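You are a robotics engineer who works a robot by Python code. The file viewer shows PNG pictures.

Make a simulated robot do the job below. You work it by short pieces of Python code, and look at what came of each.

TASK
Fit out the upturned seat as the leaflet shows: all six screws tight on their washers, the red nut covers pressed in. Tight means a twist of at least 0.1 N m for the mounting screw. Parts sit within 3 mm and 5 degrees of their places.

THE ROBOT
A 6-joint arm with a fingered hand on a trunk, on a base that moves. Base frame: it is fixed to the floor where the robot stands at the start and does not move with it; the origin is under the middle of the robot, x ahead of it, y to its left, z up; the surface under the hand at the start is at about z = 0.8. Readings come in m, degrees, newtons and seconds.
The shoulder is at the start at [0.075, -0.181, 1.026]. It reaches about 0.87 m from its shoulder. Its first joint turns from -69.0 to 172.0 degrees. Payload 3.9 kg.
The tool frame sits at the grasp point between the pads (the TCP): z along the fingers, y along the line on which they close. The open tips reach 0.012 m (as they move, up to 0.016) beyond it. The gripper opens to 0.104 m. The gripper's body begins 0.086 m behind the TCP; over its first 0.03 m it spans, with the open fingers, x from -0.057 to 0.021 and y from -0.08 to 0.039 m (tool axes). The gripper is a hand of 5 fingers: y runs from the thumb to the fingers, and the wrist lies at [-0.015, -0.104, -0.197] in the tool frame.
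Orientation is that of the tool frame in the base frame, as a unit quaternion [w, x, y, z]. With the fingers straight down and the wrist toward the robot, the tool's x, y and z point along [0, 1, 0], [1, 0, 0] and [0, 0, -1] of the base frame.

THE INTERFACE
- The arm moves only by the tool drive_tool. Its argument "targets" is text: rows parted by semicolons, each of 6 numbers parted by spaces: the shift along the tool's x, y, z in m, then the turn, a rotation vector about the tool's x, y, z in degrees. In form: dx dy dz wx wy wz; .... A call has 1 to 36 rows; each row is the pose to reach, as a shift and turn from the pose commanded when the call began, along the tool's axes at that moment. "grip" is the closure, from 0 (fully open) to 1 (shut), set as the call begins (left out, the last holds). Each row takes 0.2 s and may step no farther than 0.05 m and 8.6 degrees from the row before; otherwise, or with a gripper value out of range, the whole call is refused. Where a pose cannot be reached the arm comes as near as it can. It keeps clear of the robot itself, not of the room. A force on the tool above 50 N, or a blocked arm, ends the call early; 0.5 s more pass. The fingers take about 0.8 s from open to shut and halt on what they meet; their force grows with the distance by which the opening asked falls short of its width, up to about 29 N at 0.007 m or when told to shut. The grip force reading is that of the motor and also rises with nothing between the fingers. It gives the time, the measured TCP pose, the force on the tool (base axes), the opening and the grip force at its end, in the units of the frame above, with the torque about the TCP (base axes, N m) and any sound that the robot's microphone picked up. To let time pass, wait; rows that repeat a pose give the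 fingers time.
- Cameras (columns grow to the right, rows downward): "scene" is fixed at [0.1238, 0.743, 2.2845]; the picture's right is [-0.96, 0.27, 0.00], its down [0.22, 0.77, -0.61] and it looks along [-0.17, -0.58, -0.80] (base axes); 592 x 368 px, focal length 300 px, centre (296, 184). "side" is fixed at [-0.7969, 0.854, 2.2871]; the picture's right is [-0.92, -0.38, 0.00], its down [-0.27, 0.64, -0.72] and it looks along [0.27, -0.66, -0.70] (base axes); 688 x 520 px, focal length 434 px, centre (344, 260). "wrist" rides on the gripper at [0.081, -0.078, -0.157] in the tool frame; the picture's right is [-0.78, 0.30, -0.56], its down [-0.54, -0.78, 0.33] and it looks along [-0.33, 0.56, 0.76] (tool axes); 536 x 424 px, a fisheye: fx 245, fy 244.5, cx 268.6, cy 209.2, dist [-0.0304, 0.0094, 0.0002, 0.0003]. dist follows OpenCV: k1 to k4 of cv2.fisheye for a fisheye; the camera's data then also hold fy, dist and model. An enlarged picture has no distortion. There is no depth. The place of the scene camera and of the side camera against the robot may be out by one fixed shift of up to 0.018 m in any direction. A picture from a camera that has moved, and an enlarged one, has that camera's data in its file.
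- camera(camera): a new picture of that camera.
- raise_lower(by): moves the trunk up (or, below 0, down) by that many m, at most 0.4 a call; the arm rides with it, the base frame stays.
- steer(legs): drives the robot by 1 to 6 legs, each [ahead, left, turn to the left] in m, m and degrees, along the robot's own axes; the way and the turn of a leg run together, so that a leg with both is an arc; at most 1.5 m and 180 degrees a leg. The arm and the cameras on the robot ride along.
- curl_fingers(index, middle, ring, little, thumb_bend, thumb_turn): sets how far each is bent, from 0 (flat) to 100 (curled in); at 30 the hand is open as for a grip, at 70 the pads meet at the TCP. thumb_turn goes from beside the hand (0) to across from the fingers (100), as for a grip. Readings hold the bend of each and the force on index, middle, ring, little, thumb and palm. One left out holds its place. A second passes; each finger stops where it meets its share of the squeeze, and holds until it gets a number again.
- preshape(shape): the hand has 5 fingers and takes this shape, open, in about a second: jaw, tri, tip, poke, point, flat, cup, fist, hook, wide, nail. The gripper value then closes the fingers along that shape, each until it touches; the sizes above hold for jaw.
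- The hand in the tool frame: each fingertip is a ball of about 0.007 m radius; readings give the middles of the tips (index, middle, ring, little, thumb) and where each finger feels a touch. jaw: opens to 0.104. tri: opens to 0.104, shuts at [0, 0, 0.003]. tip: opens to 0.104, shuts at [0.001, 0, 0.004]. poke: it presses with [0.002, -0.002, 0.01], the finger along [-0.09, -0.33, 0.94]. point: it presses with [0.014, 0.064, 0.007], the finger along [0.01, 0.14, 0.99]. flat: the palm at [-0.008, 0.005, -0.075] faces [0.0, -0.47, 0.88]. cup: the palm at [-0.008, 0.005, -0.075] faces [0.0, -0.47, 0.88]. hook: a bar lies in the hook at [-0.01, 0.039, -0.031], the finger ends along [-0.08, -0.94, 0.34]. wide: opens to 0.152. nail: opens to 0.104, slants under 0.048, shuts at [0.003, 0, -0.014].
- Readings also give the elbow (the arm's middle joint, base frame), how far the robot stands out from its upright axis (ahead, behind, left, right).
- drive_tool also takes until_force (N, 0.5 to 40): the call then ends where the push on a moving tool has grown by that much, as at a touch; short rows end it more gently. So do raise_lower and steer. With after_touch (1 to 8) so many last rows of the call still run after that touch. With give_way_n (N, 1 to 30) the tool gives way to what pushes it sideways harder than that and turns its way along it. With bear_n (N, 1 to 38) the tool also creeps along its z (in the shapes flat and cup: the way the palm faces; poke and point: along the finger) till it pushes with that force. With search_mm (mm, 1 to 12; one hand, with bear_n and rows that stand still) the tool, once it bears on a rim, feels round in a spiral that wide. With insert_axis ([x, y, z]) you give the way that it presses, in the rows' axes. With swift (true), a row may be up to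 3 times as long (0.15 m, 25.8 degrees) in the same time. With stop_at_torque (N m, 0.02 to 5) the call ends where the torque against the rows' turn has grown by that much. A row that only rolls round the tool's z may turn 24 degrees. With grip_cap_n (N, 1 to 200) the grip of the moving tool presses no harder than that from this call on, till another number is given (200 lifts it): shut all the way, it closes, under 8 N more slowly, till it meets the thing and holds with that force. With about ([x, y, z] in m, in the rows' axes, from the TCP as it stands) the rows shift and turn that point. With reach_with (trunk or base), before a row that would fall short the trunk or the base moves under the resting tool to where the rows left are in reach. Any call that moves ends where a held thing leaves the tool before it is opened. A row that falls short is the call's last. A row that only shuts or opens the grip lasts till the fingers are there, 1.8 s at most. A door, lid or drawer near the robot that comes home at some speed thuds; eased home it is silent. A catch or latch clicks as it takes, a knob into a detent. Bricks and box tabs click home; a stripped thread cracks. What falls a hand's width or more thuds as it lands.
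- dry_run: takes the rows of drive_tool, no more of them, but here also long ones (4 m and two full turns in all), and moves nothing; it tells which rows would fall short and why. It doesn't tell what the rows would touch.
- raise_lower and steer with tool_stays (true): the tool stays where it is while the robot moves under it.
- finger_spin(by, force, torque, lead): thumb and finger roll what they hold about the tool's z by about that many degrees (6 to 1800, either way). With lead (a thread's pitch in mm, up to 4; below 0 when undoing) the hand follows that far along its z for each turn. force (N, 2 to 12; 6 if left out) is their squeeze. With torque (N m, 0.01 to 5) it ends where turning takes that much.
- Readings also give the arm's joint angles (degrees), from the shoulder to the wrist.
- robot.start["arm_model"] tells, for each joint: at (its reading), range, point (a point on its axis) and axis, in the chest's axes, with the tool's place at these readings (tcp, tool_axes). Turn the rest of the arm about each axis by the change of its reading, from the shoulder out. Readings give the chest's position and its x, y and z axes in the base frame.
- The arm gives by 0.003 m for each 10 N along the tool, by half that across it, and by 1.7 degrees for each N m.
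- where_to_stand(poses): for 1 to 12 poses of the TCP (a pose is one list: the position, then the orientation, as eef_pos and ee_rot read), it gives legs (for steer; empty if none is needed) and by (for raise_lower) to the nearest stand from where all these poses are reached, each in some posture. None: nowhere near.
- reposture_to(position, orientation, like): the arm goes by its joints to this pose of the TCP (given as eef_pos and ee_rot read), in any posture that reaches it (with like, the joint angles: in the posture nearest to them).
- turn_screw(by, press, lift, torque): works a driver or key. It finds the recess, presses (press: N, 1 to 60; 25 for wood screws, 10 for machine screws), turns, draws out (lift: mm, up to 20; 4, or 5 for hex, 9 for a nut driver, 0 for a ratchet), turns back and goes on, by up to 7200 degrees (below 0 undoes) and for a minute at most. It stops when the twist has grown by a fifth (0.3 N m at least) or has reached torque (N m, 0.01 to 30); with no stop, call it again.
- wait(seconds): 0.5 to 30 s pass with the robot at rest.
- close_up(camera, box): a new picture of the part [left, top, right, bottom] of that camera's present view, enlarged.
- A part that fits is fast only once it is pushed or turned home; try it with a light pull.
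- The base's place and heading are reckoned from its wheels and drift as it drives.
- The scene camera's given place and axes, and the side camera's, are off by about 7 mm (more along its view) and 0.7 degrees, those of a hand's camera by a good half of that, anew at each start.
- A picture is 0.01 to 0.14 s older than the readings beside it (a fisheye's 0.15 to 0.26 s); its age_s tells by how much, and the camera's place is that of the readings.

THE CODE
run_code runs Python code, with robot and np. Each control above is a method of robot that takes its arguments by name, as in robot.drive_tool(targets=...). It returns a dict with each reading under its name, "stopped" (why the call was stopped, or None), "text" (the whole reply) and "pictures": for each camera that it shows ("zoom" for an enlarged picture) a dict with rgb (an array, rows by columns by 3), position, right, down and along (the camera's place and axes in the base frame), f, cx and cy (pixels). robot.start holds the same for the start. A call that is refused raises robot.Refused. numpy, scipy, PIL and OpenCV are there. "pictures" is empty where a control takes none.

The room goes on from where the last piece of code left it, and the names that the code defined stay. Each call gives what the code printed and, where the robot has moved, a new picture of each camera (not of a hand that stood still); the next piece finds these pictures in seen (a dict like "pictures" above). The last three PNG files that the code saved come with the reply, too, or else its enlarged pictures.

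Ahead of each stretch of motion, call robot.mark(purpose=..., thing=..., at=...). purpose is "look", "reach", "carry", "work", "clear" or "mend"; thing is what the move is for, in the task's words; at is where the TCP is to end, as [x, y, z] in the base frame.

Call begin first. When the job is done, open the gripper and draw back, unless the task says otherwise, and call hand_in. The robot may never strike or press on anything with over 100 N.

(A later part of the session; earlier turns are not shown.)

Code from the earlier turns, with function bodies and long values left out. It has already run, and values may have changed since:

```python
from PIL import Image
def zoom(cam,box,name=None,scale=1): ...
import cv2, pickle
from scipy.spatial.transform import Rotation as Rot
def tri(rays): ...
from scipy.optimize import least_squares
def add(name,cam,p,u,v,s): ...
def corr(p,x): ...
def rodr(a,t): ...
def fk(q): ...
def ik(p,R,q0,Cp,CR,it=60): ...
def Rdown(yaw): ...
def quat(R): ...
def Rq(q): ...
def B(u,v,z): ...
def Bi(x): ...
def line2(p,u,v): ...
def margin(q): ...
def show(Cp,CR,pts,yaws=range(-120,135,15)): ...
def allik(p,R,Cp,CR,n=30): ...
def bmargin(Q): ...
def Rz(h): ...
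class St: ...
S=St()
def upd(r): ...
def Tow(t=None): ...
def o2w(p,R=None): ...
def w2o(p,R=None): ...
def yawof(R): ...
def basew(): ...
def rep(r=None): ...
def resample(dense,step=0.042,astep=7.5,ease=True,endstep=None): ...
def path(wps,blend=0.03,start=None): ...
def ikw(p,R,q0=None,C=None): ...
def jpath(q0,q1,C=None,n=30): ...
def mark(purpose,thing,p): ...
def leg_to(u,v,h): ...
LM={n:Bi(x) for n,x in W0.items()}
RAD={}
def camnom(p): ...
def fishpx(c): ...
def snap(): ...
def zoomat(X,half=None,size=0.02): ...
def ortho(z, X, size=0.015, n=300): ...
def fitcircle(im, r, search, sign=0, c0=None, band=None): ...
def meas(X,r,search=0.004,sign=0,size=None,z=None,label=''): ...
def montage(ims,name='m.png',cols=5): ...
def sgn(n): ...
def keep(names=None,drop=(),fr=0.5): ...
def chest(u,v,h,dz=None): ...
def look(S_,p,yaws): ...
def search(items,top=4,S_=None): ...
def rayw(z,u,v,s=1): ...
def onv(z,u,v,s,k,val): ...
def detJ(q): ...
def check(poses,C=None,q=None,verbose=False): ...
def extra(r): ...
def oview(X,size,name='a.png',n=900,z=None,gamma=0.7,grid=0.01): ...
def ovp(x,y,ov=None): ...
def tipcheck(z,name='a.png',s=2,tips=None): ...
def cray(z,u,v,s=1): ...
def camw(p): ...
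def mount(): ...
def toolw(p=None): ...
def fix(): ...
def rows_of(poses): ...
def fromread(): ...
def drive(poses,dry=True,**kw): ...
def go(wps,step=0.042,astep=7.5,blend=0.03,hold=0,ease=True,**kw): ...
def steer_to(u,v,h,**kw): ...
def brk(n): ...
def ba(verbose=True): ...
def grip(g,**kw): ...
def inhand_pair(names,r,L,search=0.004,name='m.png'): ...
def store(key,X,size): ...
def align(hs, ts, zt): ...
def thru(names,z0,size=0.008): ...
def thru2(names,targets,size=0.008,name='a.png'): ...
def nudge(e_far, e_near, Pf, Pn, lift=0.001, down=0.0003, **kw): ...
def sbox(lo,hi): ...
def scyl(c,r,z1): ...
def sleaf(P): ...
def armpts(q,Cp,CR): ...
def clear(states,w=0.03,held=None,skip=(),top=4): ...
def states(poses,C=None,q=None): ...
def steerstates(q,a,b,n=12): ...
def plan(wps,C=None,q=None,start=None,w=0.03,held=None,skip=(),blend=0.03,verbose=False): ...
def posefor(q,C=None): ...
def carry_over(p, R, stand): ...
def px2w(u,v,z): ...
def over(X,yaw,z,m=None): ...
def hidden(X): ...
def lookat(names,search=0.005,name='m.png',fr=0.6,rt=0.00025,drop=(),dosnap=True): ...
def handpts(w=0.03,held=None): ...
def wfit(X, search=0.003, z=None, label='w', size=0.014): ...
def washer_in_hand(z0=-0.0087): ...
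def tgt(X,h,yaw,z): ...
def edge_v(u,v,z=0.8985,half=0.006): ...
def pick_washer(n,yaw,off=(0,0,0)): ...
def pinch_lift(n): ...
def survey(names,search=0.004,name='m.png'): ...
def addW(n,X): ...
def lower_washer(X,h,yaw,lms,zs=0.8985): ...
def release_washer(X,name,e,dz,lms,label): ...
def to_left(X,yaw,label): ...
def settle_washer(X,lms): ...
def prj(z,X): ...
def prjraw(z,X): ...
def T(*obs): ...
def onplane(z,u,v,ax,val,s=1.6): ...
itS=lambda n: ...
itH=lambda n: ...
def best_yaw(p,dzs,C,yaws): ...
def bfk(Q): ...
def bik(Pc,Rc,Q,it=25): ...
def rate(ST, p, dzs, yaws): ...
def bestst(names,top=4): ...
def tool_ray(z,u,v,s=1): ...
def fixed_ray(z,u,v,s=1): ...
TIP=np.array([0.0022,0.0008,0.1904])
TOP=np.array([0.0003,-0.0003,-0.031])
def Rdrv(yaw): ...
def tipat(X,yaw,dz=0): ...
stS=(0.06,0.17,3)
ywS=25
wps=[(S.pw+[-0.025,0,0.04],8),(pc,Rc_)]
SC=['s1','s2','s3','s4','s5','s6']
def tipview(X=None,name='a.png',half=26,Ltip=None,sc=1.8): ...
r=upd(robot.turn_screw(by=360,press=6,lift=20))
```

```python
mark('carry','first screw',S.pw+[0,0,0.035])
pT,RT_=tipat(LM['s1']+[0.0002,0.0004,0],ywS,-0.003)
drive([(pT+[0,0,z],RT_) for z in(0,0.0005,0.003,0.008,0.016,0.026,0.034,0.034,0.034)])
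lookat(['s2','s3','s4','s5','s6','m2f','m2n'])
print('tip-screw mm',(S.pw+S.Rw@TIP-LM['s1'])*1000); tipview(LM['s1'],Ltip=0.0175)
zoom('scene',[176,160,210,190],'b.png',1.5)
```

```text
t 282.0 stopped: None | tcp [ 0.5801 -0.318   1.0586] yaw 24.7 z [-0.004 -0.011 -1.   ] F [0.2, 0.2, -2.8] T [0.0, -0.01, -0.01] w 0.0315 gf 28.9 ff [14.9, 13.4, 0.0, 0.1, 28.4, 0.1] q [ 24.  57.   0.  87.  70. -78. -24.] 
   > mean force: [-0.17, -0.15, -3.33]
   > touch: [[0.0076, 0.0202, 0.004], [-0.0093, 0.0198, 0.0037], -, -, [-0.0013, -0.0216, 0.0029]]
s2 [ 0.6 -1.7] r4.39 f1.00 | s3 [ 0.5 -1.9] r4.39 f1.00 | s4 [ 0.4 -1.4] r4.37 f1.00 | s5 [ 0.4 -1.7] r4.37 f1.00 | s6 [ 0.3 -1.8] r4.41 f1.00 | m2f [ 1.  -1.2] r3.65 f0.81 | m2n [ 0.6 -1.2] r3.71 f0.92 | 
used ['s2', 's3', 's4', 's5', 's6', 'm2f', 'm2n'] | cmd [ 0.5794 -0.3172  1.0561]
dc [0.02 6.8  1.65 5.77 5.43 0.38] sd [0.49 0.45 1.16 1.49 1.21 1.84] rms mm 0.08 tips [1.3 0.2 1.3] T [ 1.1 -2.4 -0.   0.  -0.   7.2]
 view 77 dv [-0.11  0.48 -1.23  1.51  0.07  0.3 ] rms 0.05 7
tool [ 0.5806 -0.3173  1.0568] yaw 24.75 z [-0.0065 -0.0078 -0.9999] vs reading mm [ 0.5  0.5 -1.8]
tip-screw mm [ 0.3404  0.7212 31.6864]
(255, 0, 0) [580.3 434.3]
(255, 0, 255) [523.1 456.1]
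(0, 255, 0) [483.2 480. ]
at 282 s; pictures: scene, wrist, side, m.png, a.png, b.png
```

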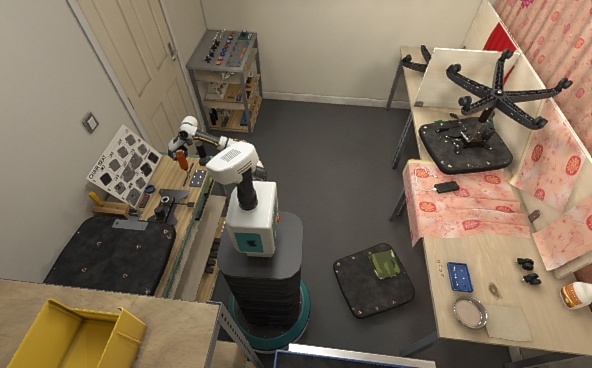

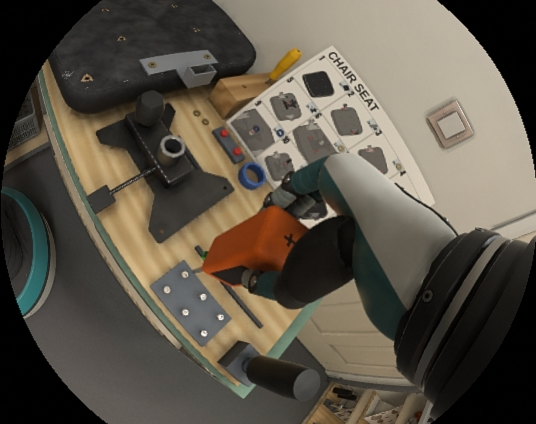

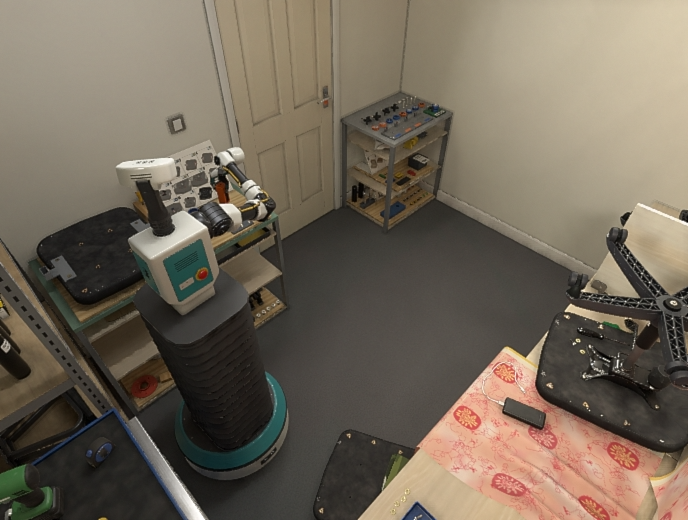

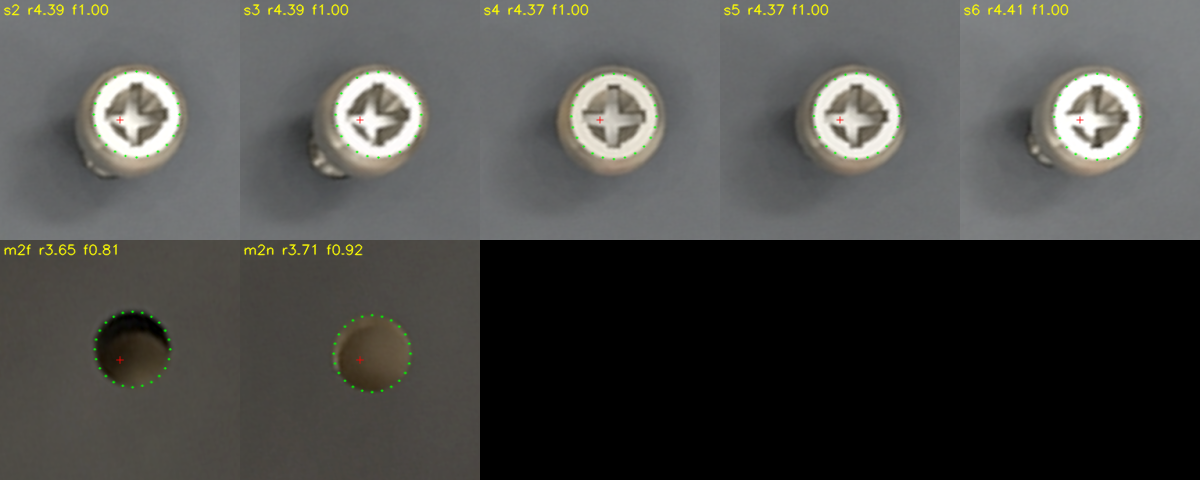

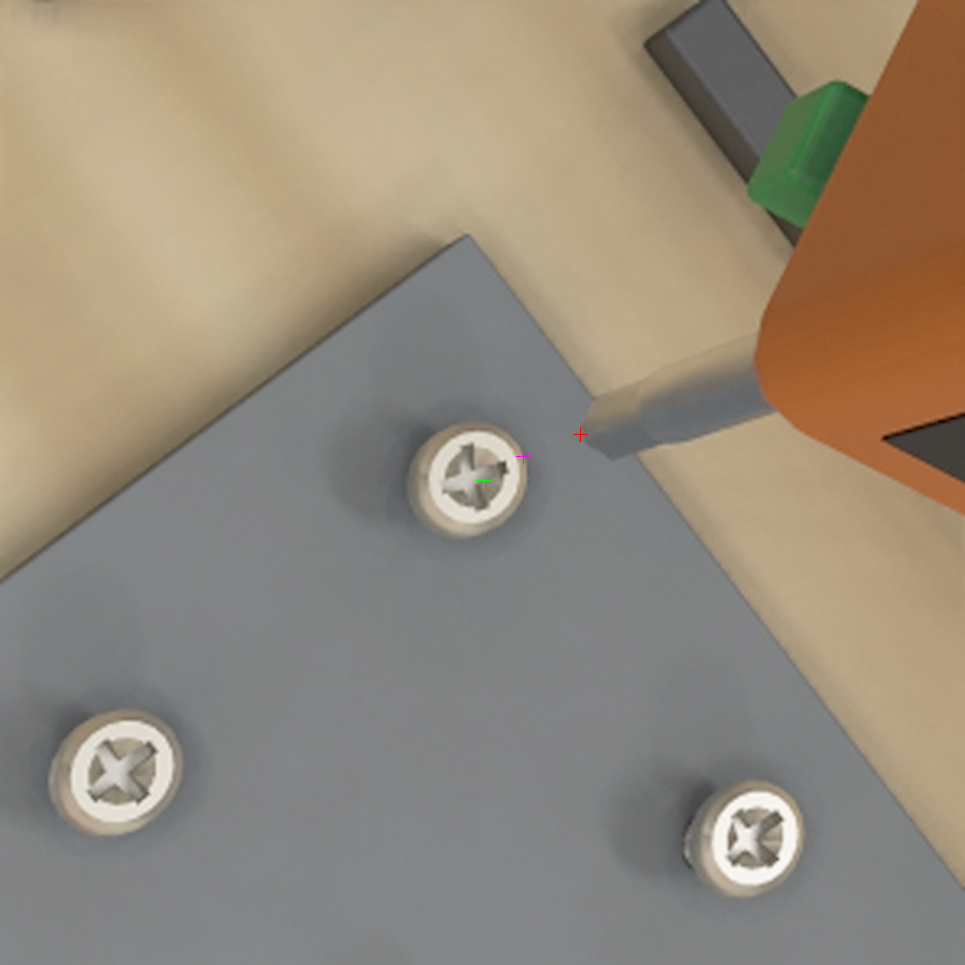

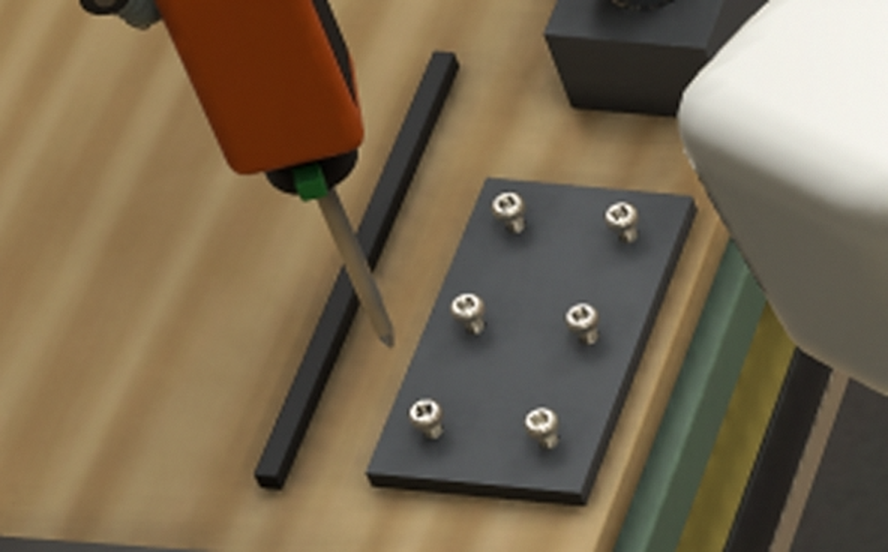

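```python
zsA=robot.close_up(camera='scene',box=[184,170,202,188])['pictures']['zoom']; print(zsA['rgb'].shape)
def big(z,name,sc,g=0.6,crop=None):
    v=np.clip(255*(z['rgb']/255.)**g,0,255).astype('uint8'); v=cv2.resize(v,None,fx=sc,fy=sc,interpolation=cv2.INTER_CUBIC); Image.fromarray(v).save(name)
big(zsA,'a.png',2.5)
zwA=zoomat(S.pw+S.Rw@(TIP-[0,0,0.01]),half=14); big(zwA,'b.png',2)
c=prjraw(seen['side'],S.pw+S.Rw@TIP); print(c)
zsB=robot.close_up(camera='side',box=[int(c[0])-14,int(c[1])-18,int(c[0])+14,int(c[1])+10])['pictures']['zoom']; big(zsB,'c.png',1.5)
```

```text
(368, 592, 3)
[228.2304 223.2353]
at 282 s; pictures: a.png, b.png, c.png
```

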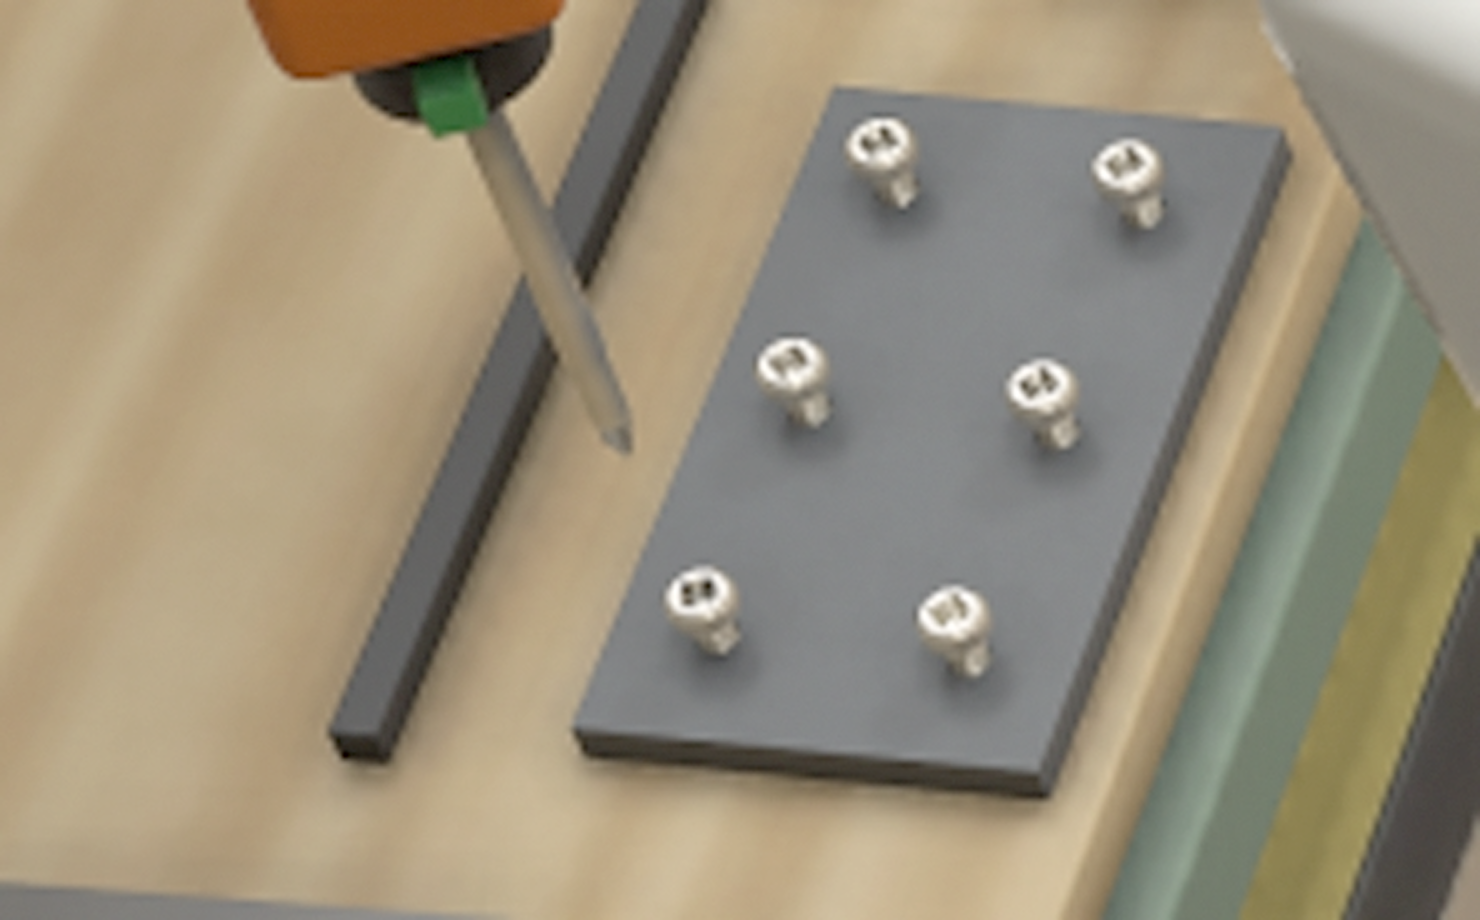

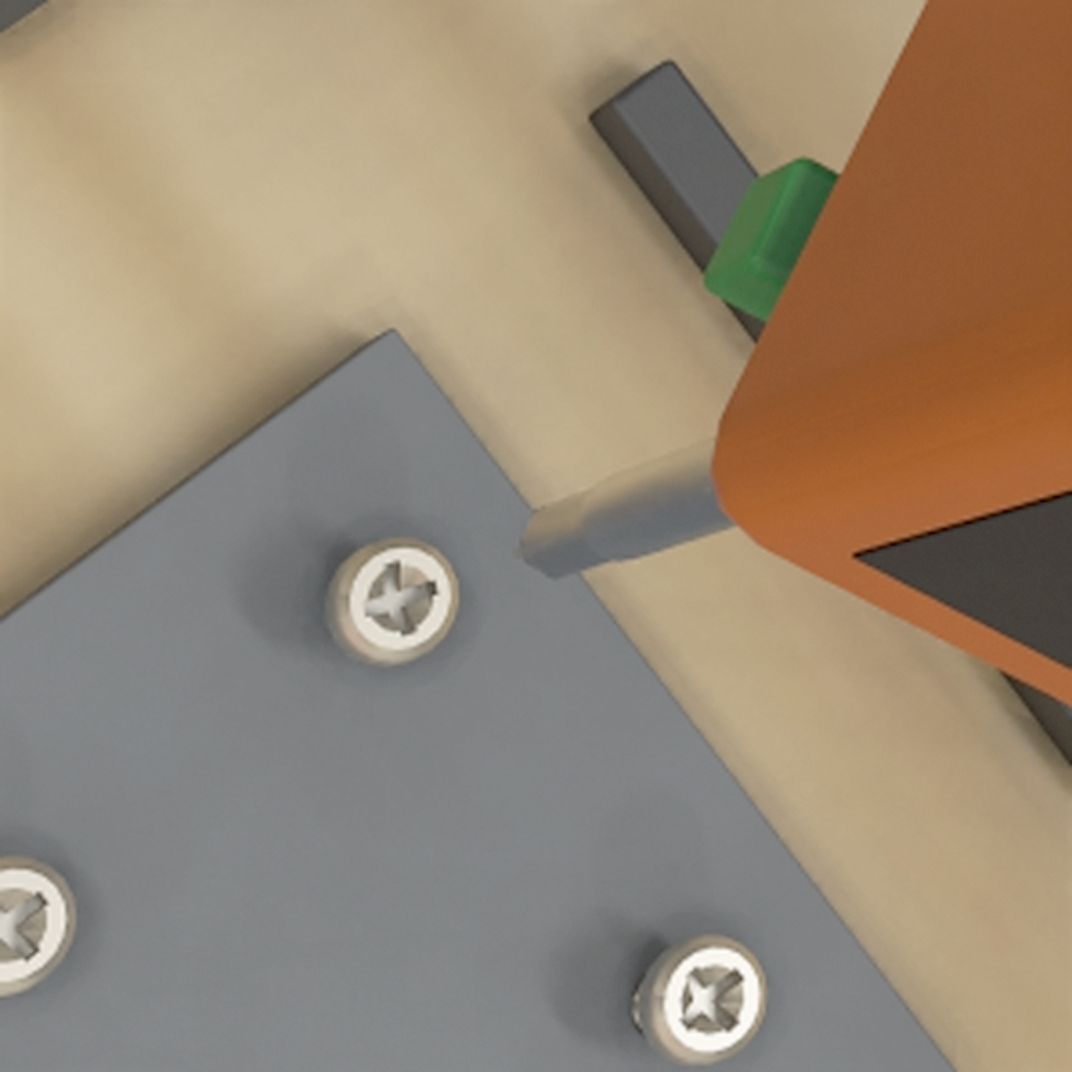

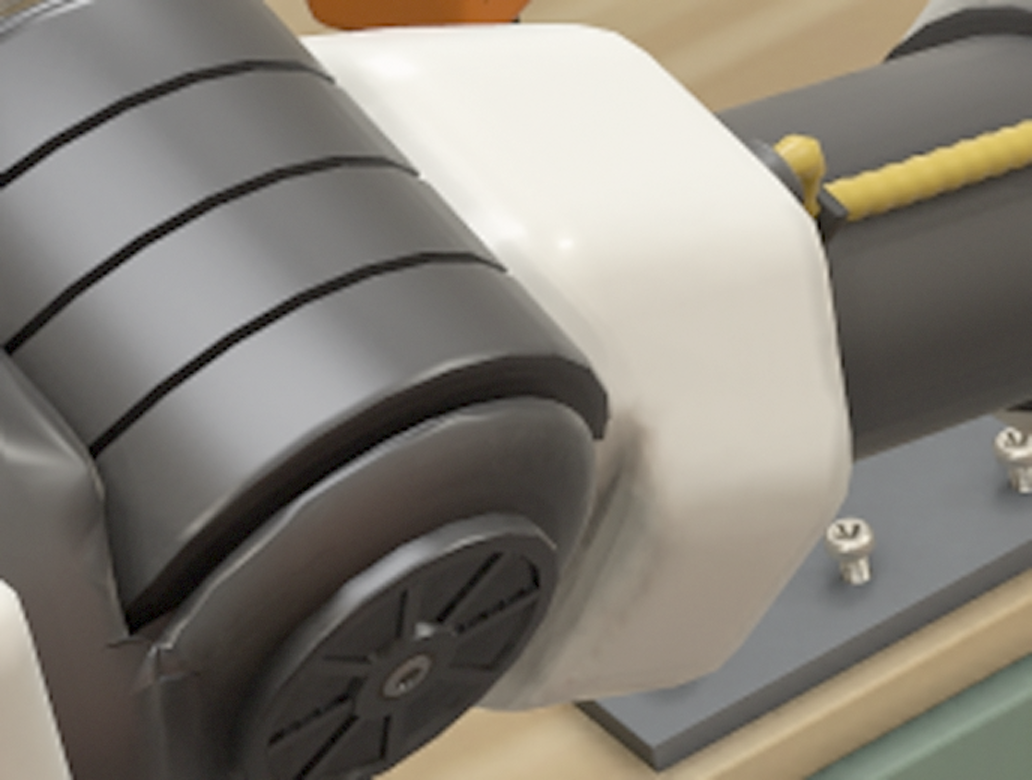

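```python
px={'s2':(790,362),'s3':(879,141),'s4':(951,611),'s5':(1040,384),'s6':(1126,164)}
offs=[]
for n,p_ in px.items():
    o1,d1=fixed_ray(zsA,*p_,2.5); offs.append(LM[n]-(o1+((LM[n]-o1)@d1)*d1))
print(np.round(np.array(offs)*1000,2)); off=np.mean(offs,0)
def plane(r1,r2): n=np.cross(r1[1],r2[1]); n/=np.linalg.norm(n); return n,n@r1[0]
fr=lambda u,v:(lambda a:(a[0]+off,a[1]))(fixed_ray(zsA,u,v,2.5))
n1,c1=plane(fr(487,133),fr(609,408)); n2,c2=plane(rayw(zwA,720,484,2),rayw(zwA,590,529,2))
ax=np.cross(n1,n2); ax/=np.linalg.norm(ax); ax*=-np.sign(ax[2]); print('axis world',ax,'tool',S.Rw.T@ax)
Pz=lambda z:np.linalg.solve(np.array([n1,n2,[0,0,1]]),[c1,c2,z])
for z in(0.865,0.9,0.94): print(S.Rw.T@(Pz(z)-S.pw))
Xt,e=tri([fr(627,452),(Pz(0.87),ax)]); print('tip',Xt,e,S.Rw.T@(Xt-S.pw),(prj(zwA,Xt)+.5)*2)
m=meas(LM['s1'],0.0043,0.004); print((m['Y']-LM['s1'])*1000)
```

```text
[[-9.53 -8.41  1.38]
 [-9.61 -8.45  1.62]
 [-9.81 -8.26  1.13]
 [-9.76 -8.41  1.52]
 [-9.76 -8.56  1.9 ]]
axis world [-0.0015  0.0109 -0.9999] tool [0.0148 0.0124 0.9998]
[0.0017 0.001  0.1918]
[0.0012 0.0006 0.1568]
[0.0006 0.0001 0.1168]
tip [ 0.5796 -0.3168  0.8693] [0.1, 0.1] [0.0017 0.001  0.1875] [537.0646 546.9231]
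[-0.5117  0.8592  0.    ]
at 282 s; pictures: 880_zoom.png
```

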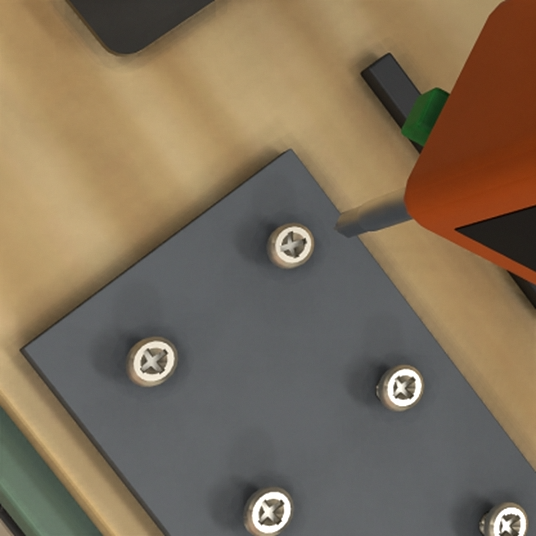

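```python
TIP0=np.array([0.0017,0.0010,0.1875]); TOP0=np.array([-0.0006,-0.0006,-0.031]); TIP=TIP0.copy(); TOP=TOP0.copy()
BOXA=[166,238,238,310]; BOXB=[236,204,316,284]
def cz(box): 
    z=robot.close_up(camera='wrist',box=box)['pictures']['zoom']; z['stand']=S.stand; z['view']=S.view; return z
RA=cz(BOXA); RB=cz(BOXB); big(RA,'a.png',2,1); big(RB,'b.png',2,1); print(RA['f'],RB['f'],zwA['f'])
```

```text
1511.1 1561.2 1999.5
at 282 s; pictures: a.png, b.png
```

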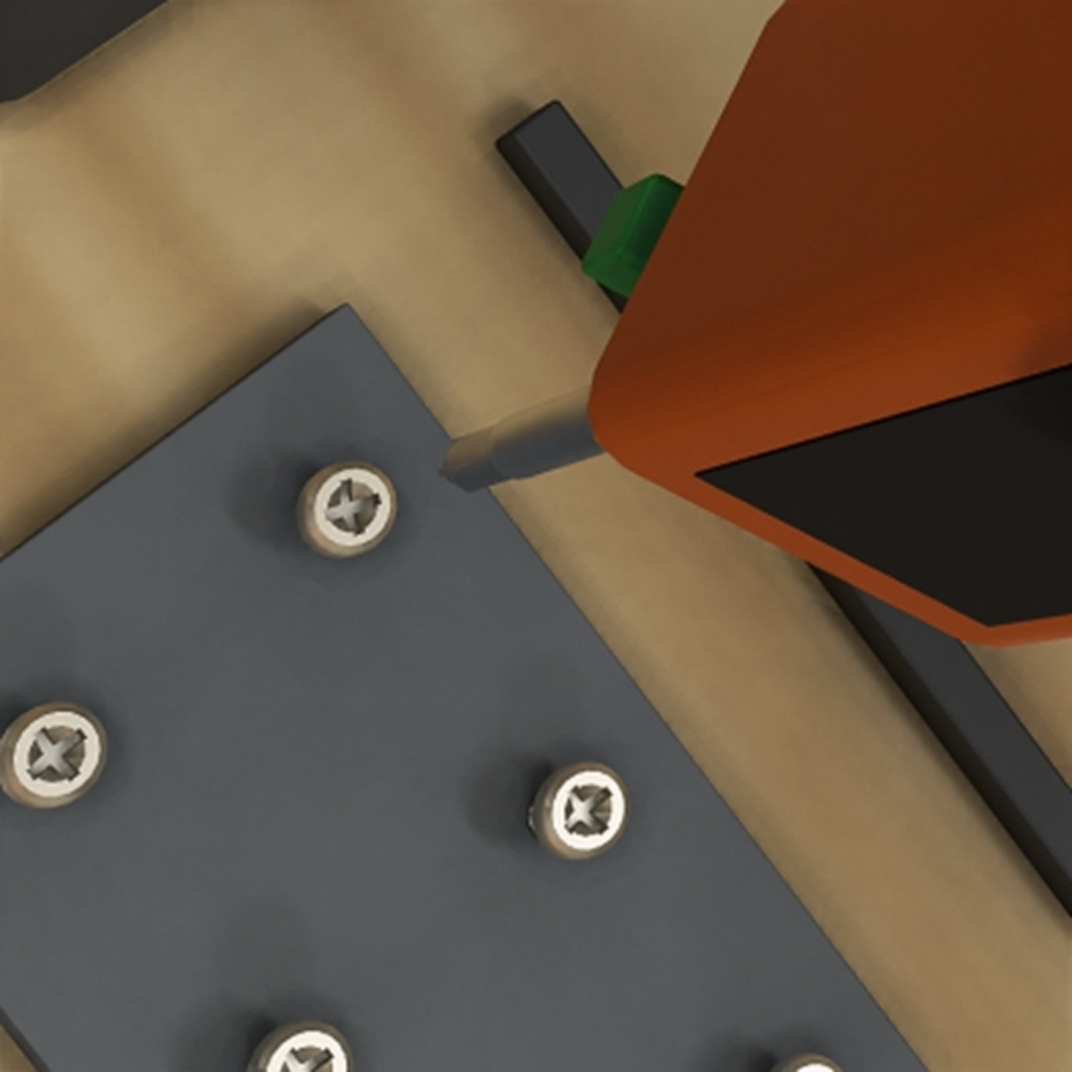

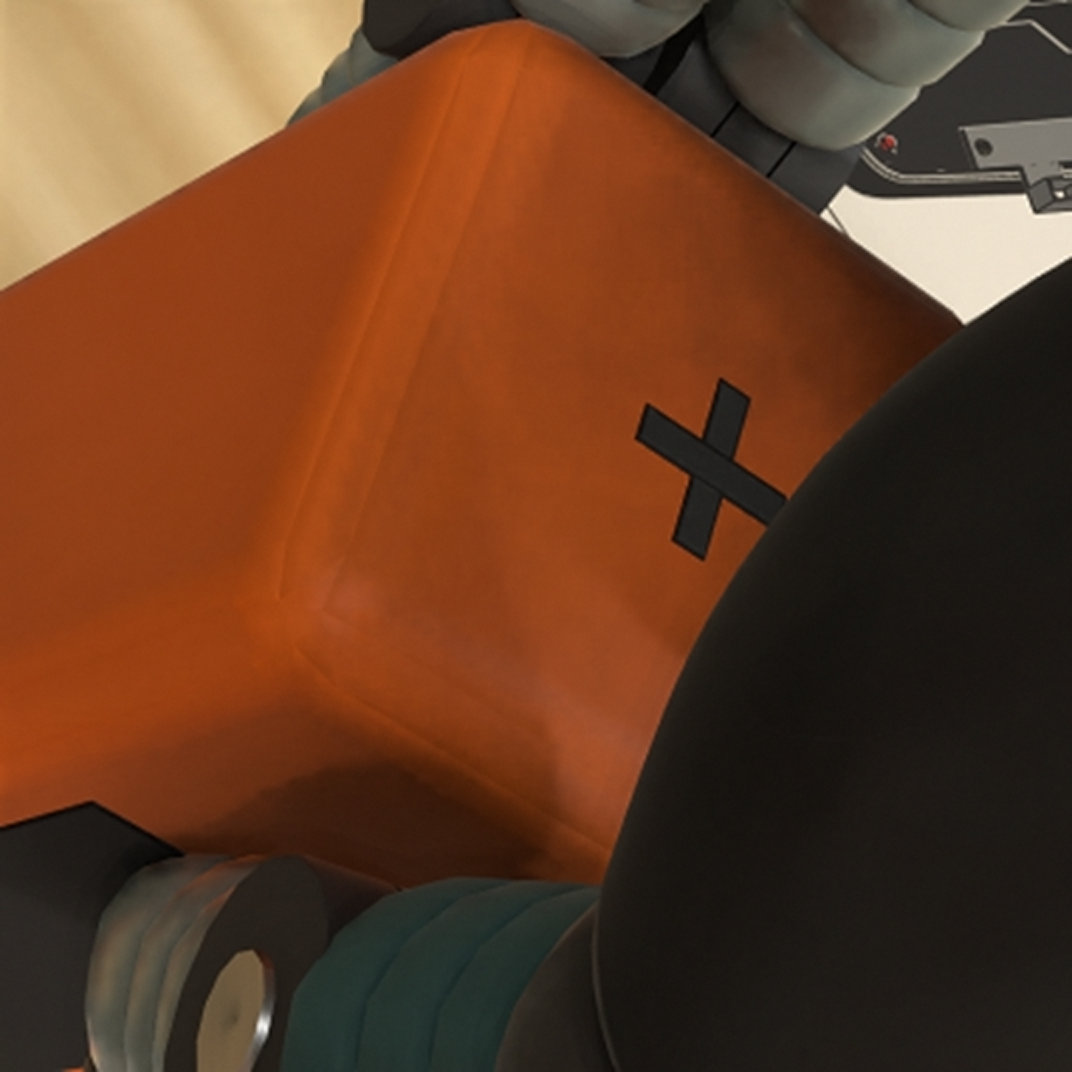

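```python
def fo(im): f=im.astype('f4'); return np.clip((f[...,0]-f[...,2])/(f[...,0]+f[...,2]+25),0.1,0.45)
def fg(im): f=im.astype('f4'); return np.clip((f[...,1]-np.maximum(f[...,0],f[...,2]))/(f[...,1]+f[...,0]+15),0.05,0.2)*2
def polymask(pts): m=np.zeros((536,536),'f4'); cv2.fillPoly(m,[np.array(pts)//2],1); return m
FT=[('A',fo,[(672,468),(770,425),(790,480),(760,512)],(697,473),0.063),
    ('A',fo,[(915,605),(935,560),(1040,570),(1040,630),(990,636)],(990,626),0.063),
    ('A',fg,[(570,270),(645,160),(700,180),(640,310)],(625,235),0.083),
    ('B',fo,[(620,430),(720,360),(770,395),(745,500),(710,575),(660,550)],(711,468),-0.031),
    ('B',fo,[(30,800),(90,775),(160,820),(90,850),(30,850)],(92,802),-0.001)]
def toolpt(z,u,v,zt,s=2):
    o,d=tool_ray(z,u,v,s); return o+d*(zt-o[2])/d[2]
FP=[toolpt(dict(A=RA,B=RB)[f[0]],*f[3],f[4]) for f in FT]; print(np.round(FP,4))
def tcam(z):
    o,Rc=camw(z); return S.Rw.T@(o-S.pw),S.Rw.T@Rc
TC=dict(A=tcam(RA),B=tcam(RB))
def tprj(k,Pt):
    o,Rc=TC[k]; z=dict(A=RA,B=RB)[k]; c=Rc.T@(Pt-o); return np.array([z['cx']+z['f']*c[0]/c[2],z['cy']+z['f']*c[1]/c[2]])
def shift_of(ref,im,fn,poly,sr=70):
    m=polymask(poly); ys,xs=np.nonzero(m); x0,x1,y0,y1=xs.min(),xs.max()+1,ys.min(),ys.max()+1
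    A=cv2.GaussianBlur(fn(ref),(0,0),1.0); B=cv2.copyMakeBorder(cv2.GaussianBlur(fn(im),(0,0),1.0),sr,sr,sr,sr,cv2.BORDER_REPLICATE)
    r_=cv2.matchTemplate(B[y0:y1+2*sr,x0:x1+2*sr],A[y0:y1,x0:x1],cv2.TM_SQDIFF,mask=m[y0:y1,x0:x1]); j,i=np.unravel_index(np.nanargmin(r_),r_.shape); d=np.array([i-sr,j-sr],float)
    if 0<i<2*sr and 0<j<2*sr:
        d[0]+=0.5*(r_[j,i-1]-r_[j,i+1])/(r_[j,i-1]-2*r_[j,i]+r_[j,i+1]); d[1]+=0.5*(r_[j-1,i]-r_[j+1,i])/(r_[j-1,i]-2*r_[j,i]+r_[j+1,i])
    return d,np.sqrt(max(r_[j,i],0)/m.sum())
def track(show=True):
    global TIP,TOP
    Z=dict(A=cz(BOXA),B=cz(BOXB)); ref=dict(A=RA,B=RB); sh=[shift_of(ref[f[0]]['rgb'],Z[f[0]]['rgb'],f[1],f[2]) for f in FT]
    mv=lambda x,P_:Rot.from_rotvec(x[3:]).apply(P_)+x[:3]
    res=lambda x:np.r_[np.concatenate([(tprj(f[0],mv(x,P_))-tprj(f[0],P_)-s[0])/0.3 for f,P_,s in zip(FT,FP,sh)]),x[:3]/[0.002,0.001,0.002],x[3:]/0.05]
    s=least_squares(res,np.zeros(6),loss='soft_l1',x_scale=[1e-3]*3+[1e-2]*3); TIP=mv(s.x,TIP0); TOP=mv(s.x,TOP0); S.ZA=Z['A']; S.dx=s.x
    if show: print('driver shift mm',(s.x[:3]*1000).round(2),'rot deg',np.degrees(s.x[3:]).round(2),'TIP',(TIP*1000).round(2),'res px',(np.abs(s.fun[:10]).max()*0.3).round(2),'fit',[round(float(a[1]),3) for a in sh])
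track()
```

```text
[[ 0.0132 -0.0222  0.063 ]
 [-0.0125 -0.0223  0.063 ]
 [ 0.0211 -0.0027  0.083 ]
 [-0.0006 -0.0026 -0.031 ]
 [ 0.0126 -0.0233 -0.001 ]]
driver shift mm [-0.01  0.01  0.01] rot deg [ 0.    0.   -0.01] TIP [  1.7    1.01 187.51] res px 0.05 fit [0.002, 0.002, 0.002, 0.001, 0.002]
at 282 s; pictures: 883_zoom.png, 884_zoom.png
```

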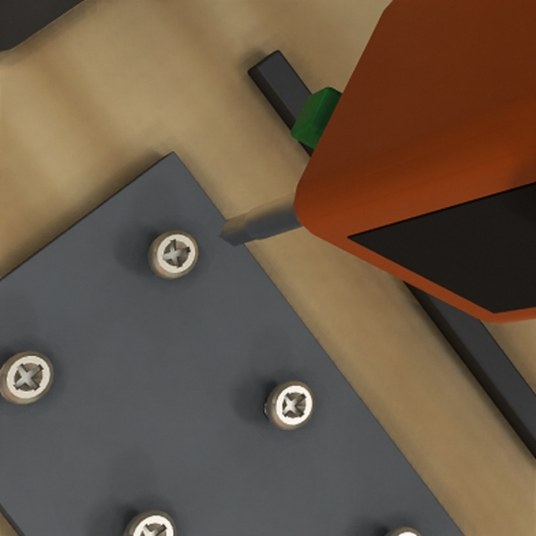

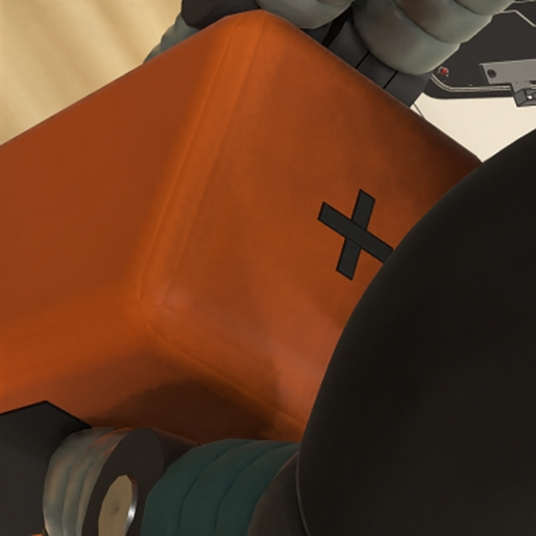

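```python
TOP0=np.array([-0.0006,-0.0026,-0.031]); TIP0=np.array([0.0016,0.0011,0.1875]); track()
s1c=m['Y'].copy(); RAD.pop('s1')
mark('mend','first screw',tipat(s1c,ywS,-0.003)[0])
go([tipat(s1c,ywS,0.002)],step=0.015,hold=2)
def tipw(): return S.pw+S.Rw@TIP
def axw(): a=S.Rw@(TIP-TOP); return a/np.linalg.norm(a)
lookat(['s2','s3','s4','s5','s6','m2f','m2n']); track()
print('tip-screw mm',(tipw()-s1c)*1000,axw()); tipview(s1c,half=14,sc=2)
```

```text
driver shift mm [-0.01  0.01  0.01] rot deg [0. 0. 0.] TIP [  1.6    1.1  187.51] res px 0.03 fit [0.002, 0.002, 0.002, 0.001, 0.003]
t 283.2 stopped: None | tcp [ 0.5783 -0.3156  1.0248] yaw 25.3 z [-0.005 -0.018 -1.   ] F [0.6, 0.6, -3.2] T [-0.01, 0.02, -0.02] w 0.0315 gf 29.6 ff [14.9, 13.5, 0.0, 0.1, 28.3, 0.1] q [ 21.  55.   0.  86.  69. -75. -26.] 
   > mean force: [-0.09, 0.18, -3.19]
   > touch: [[0.0084, 0.0195, 0.0041], [-0.0088, 0.0201, 0.004], -, -, [-0.0008, -0.0224, 0.0034]]
s2 [0.1 0.2] r4.38 f1.00 | s3 [0.1 0.2] r4.39 f1.00 | s4 [0.1 0.5] r4.36 f1.00 | s5 [-0.   0.2] r4.37 f1.00 | s6 [-0.1  0.2] r4.39 f1.00 | m2f [0.7 0.6] r3.64 f1.00 | m2n [0.3 0.8] r3.69 f0.90 | 
used ['s2', 's3', 's4', 's5', 's6', 'm2f', 'm2n'] | cmd [ 0.5801 -0.3152  1.0242]
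dc [0.   6.79 1.66 5.77 5.53 0.38] sd [0.48 0.45 1.16 1.48 1.2  1.83] rms mm 0.08 tips [1.3 0.2 1.3] T [ 1.  -2.6 -0.   0.   0.   7.3]
 view 78 dv [-0.14 -0.24 -1.31 -0.91 -0.91  0.61] rms 0.05 7
tool [ 0.5796 -0.3153  1.0247] yaw 25.25 z [-0.0054 -0.0161 -0.9999] vs reading mm [ 1.2  0.3 -0.1]
driver shift mm [ 0.02 -0.03 -0.06] rot deg [-0.02 -0.03  0.06] TIP [  1.51   1.13 187.44] res px 0.34 fit [0.008, 0.005, 0.022, 0.005, 0.004]
tip-screw mm [ 0.6442 -0.1707  2.4938] [ 0.0061 -0.0001 -1.    ]
(255, 0, 0) [559.  527.9]
(255, 0, 255) [559.  527.9]
(0, 255, 0) [542.  534.7]
at 283 s; pictures: scene, wrist, side, m.png, a.png
```

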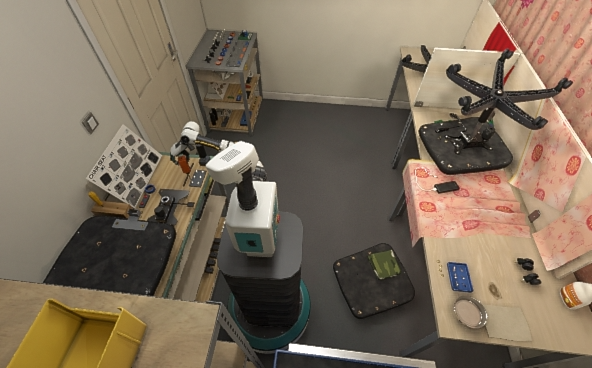

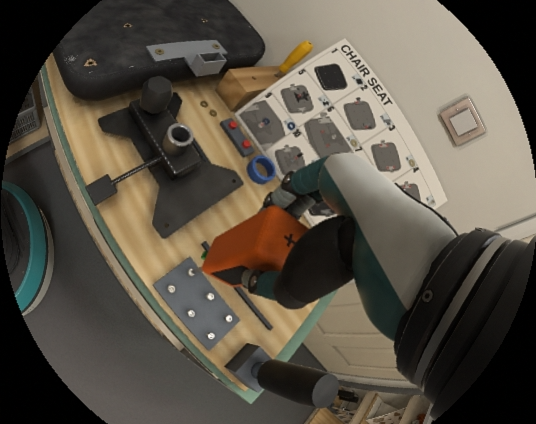

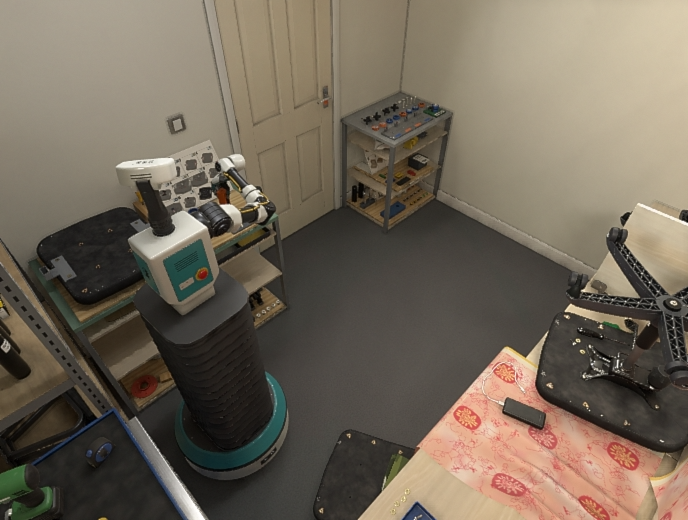

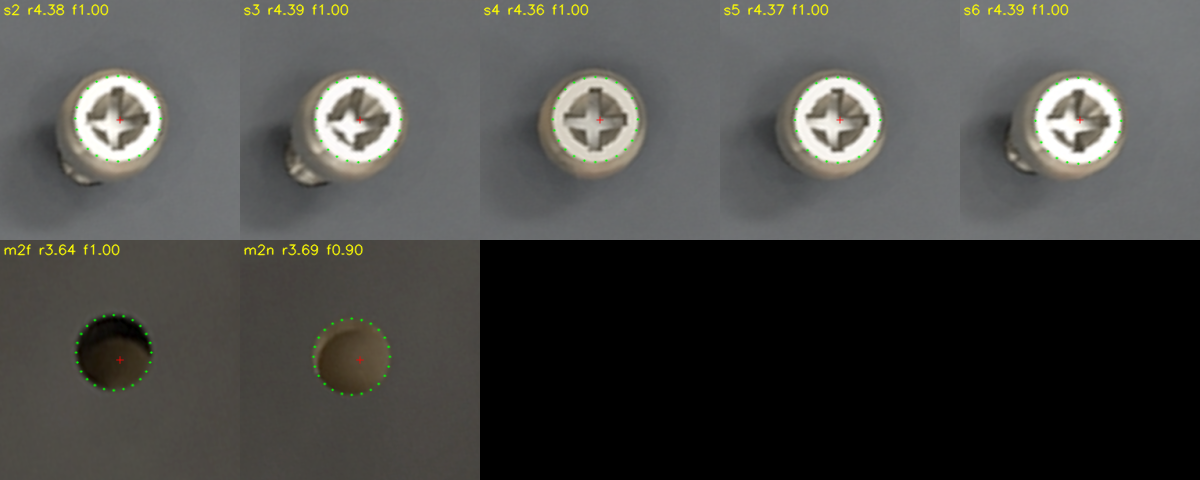

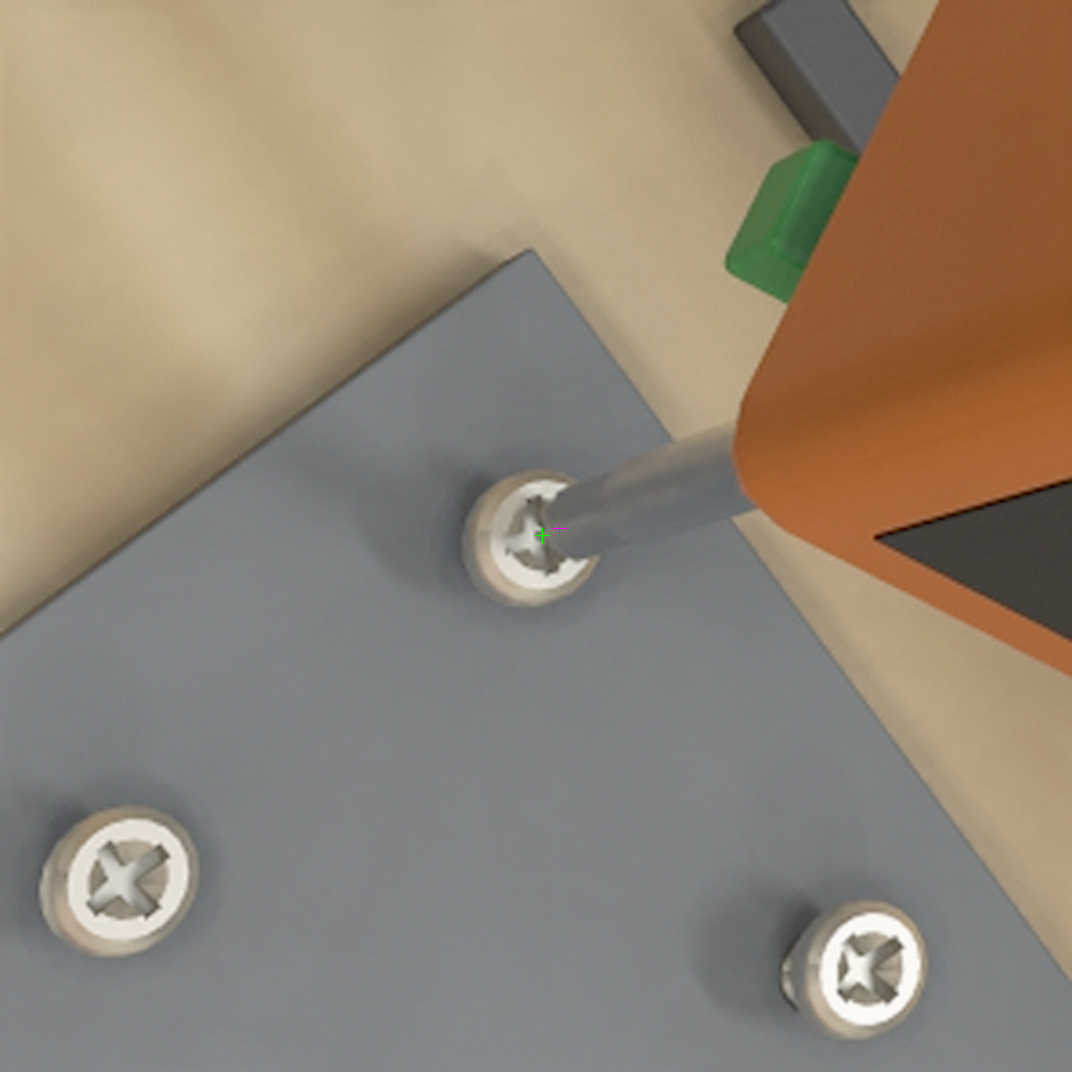

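```python
e=tipw()-s1c; p=S.pw-np.r_[e[:2],0]
drive([(p,S.Rw)]*9,dry=False,bear_n=4)
lookat(['s2','s3','s4','s5','s6','m2f','m2n']); track()
print('tip-screw mm',(tipw()-s1c)*1000,axw()); tipview(s1c,half=14,sc=2)
big(robot.close_up(camera='scene',box=[184,170,202,188])['pictures']['zoom'],'b.png',2)
```

```text
t 285.3 stopped: None | tcp [ 0.5776 -0.3159  1.0219] yaw 25.3 z [-0.005 -0.018 -1.   ] F [-0.5, 0.7, 1.0] T [-0.02, -0.05, 0.02] w 0.0317 gf 29.0 ff [15.1, 13.7, 0.1, 0.0, 28.5, 0.1] q [ 20.  55.   0.  86.  69. -74. -26.] 
   > mean force: [0.15, 0.04, 0.48]
   > touch: [[0.0079, 0.0199, 0.0038], [-0.0092, 0.0197, 0.0045], -, -, [-0.0013, -0.0216, 0.0032]]
s2 [ 0.2 -0.8] r4.37 f1.00 | s3 [ 0.2 -0.8] r4.41 f0.99 | s4 [ 0.1 -0.7] r4.34 f1.00 | s5 [ 0.2 -0.8] r4.38 f1.00 | s6 [ 0.2 -0.8] r4.37 f1.00 | m2f [ 0.3 -0.6] r3.64 f0.99 | m2n [ 0.2 -0.6] r3.68 f0.93 | 
used ['s2', 's3', 's4', 's5', 's6', 'm2f', 'm2n'] | cmd [ 0.5776 -0.3159  1.0219]
dc [-0.    6.79  1.66  5.77  5.54  0.38] sd [0.48 0.45 1.16 1.48 1.2  1.83] rms mm 0.08 tips [1.3 0.2 1.3] T [ 1.  -2.5 -0.   0.   0.   7.3]
 view 79 dv [-0.05  0.41 -0.31  0.51  0.03 -0.02] rms 0.02 7
tool [ 0.5781 -0.3152  1.0208] yaw 25.29 z [-0.0042 -0.0143 -0.9999] vs reading mm [ 0.6  0.6 -1.1]
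driver shift mm [-0.1   0.07 -0.12] rot deg [-0.04 -0.24  0.02] TIP [  0.72   1.31 187.39] res px 0.58 fit [0.018, 0.01, 0.026, 0.017, 0.007]
tip-screw mm [-0.1003 -0.3385 -1.3006] [ 0.0093 -0.0014 -1.    ]
(255, 0, 0) [550.1 530.1]
(255, 0, 255) [550.1 530.1]
(0, 255, 0) [553.7 524.2]
at 285 s; pictures: scene, wrist, side, m.png, a.png, b.png
```

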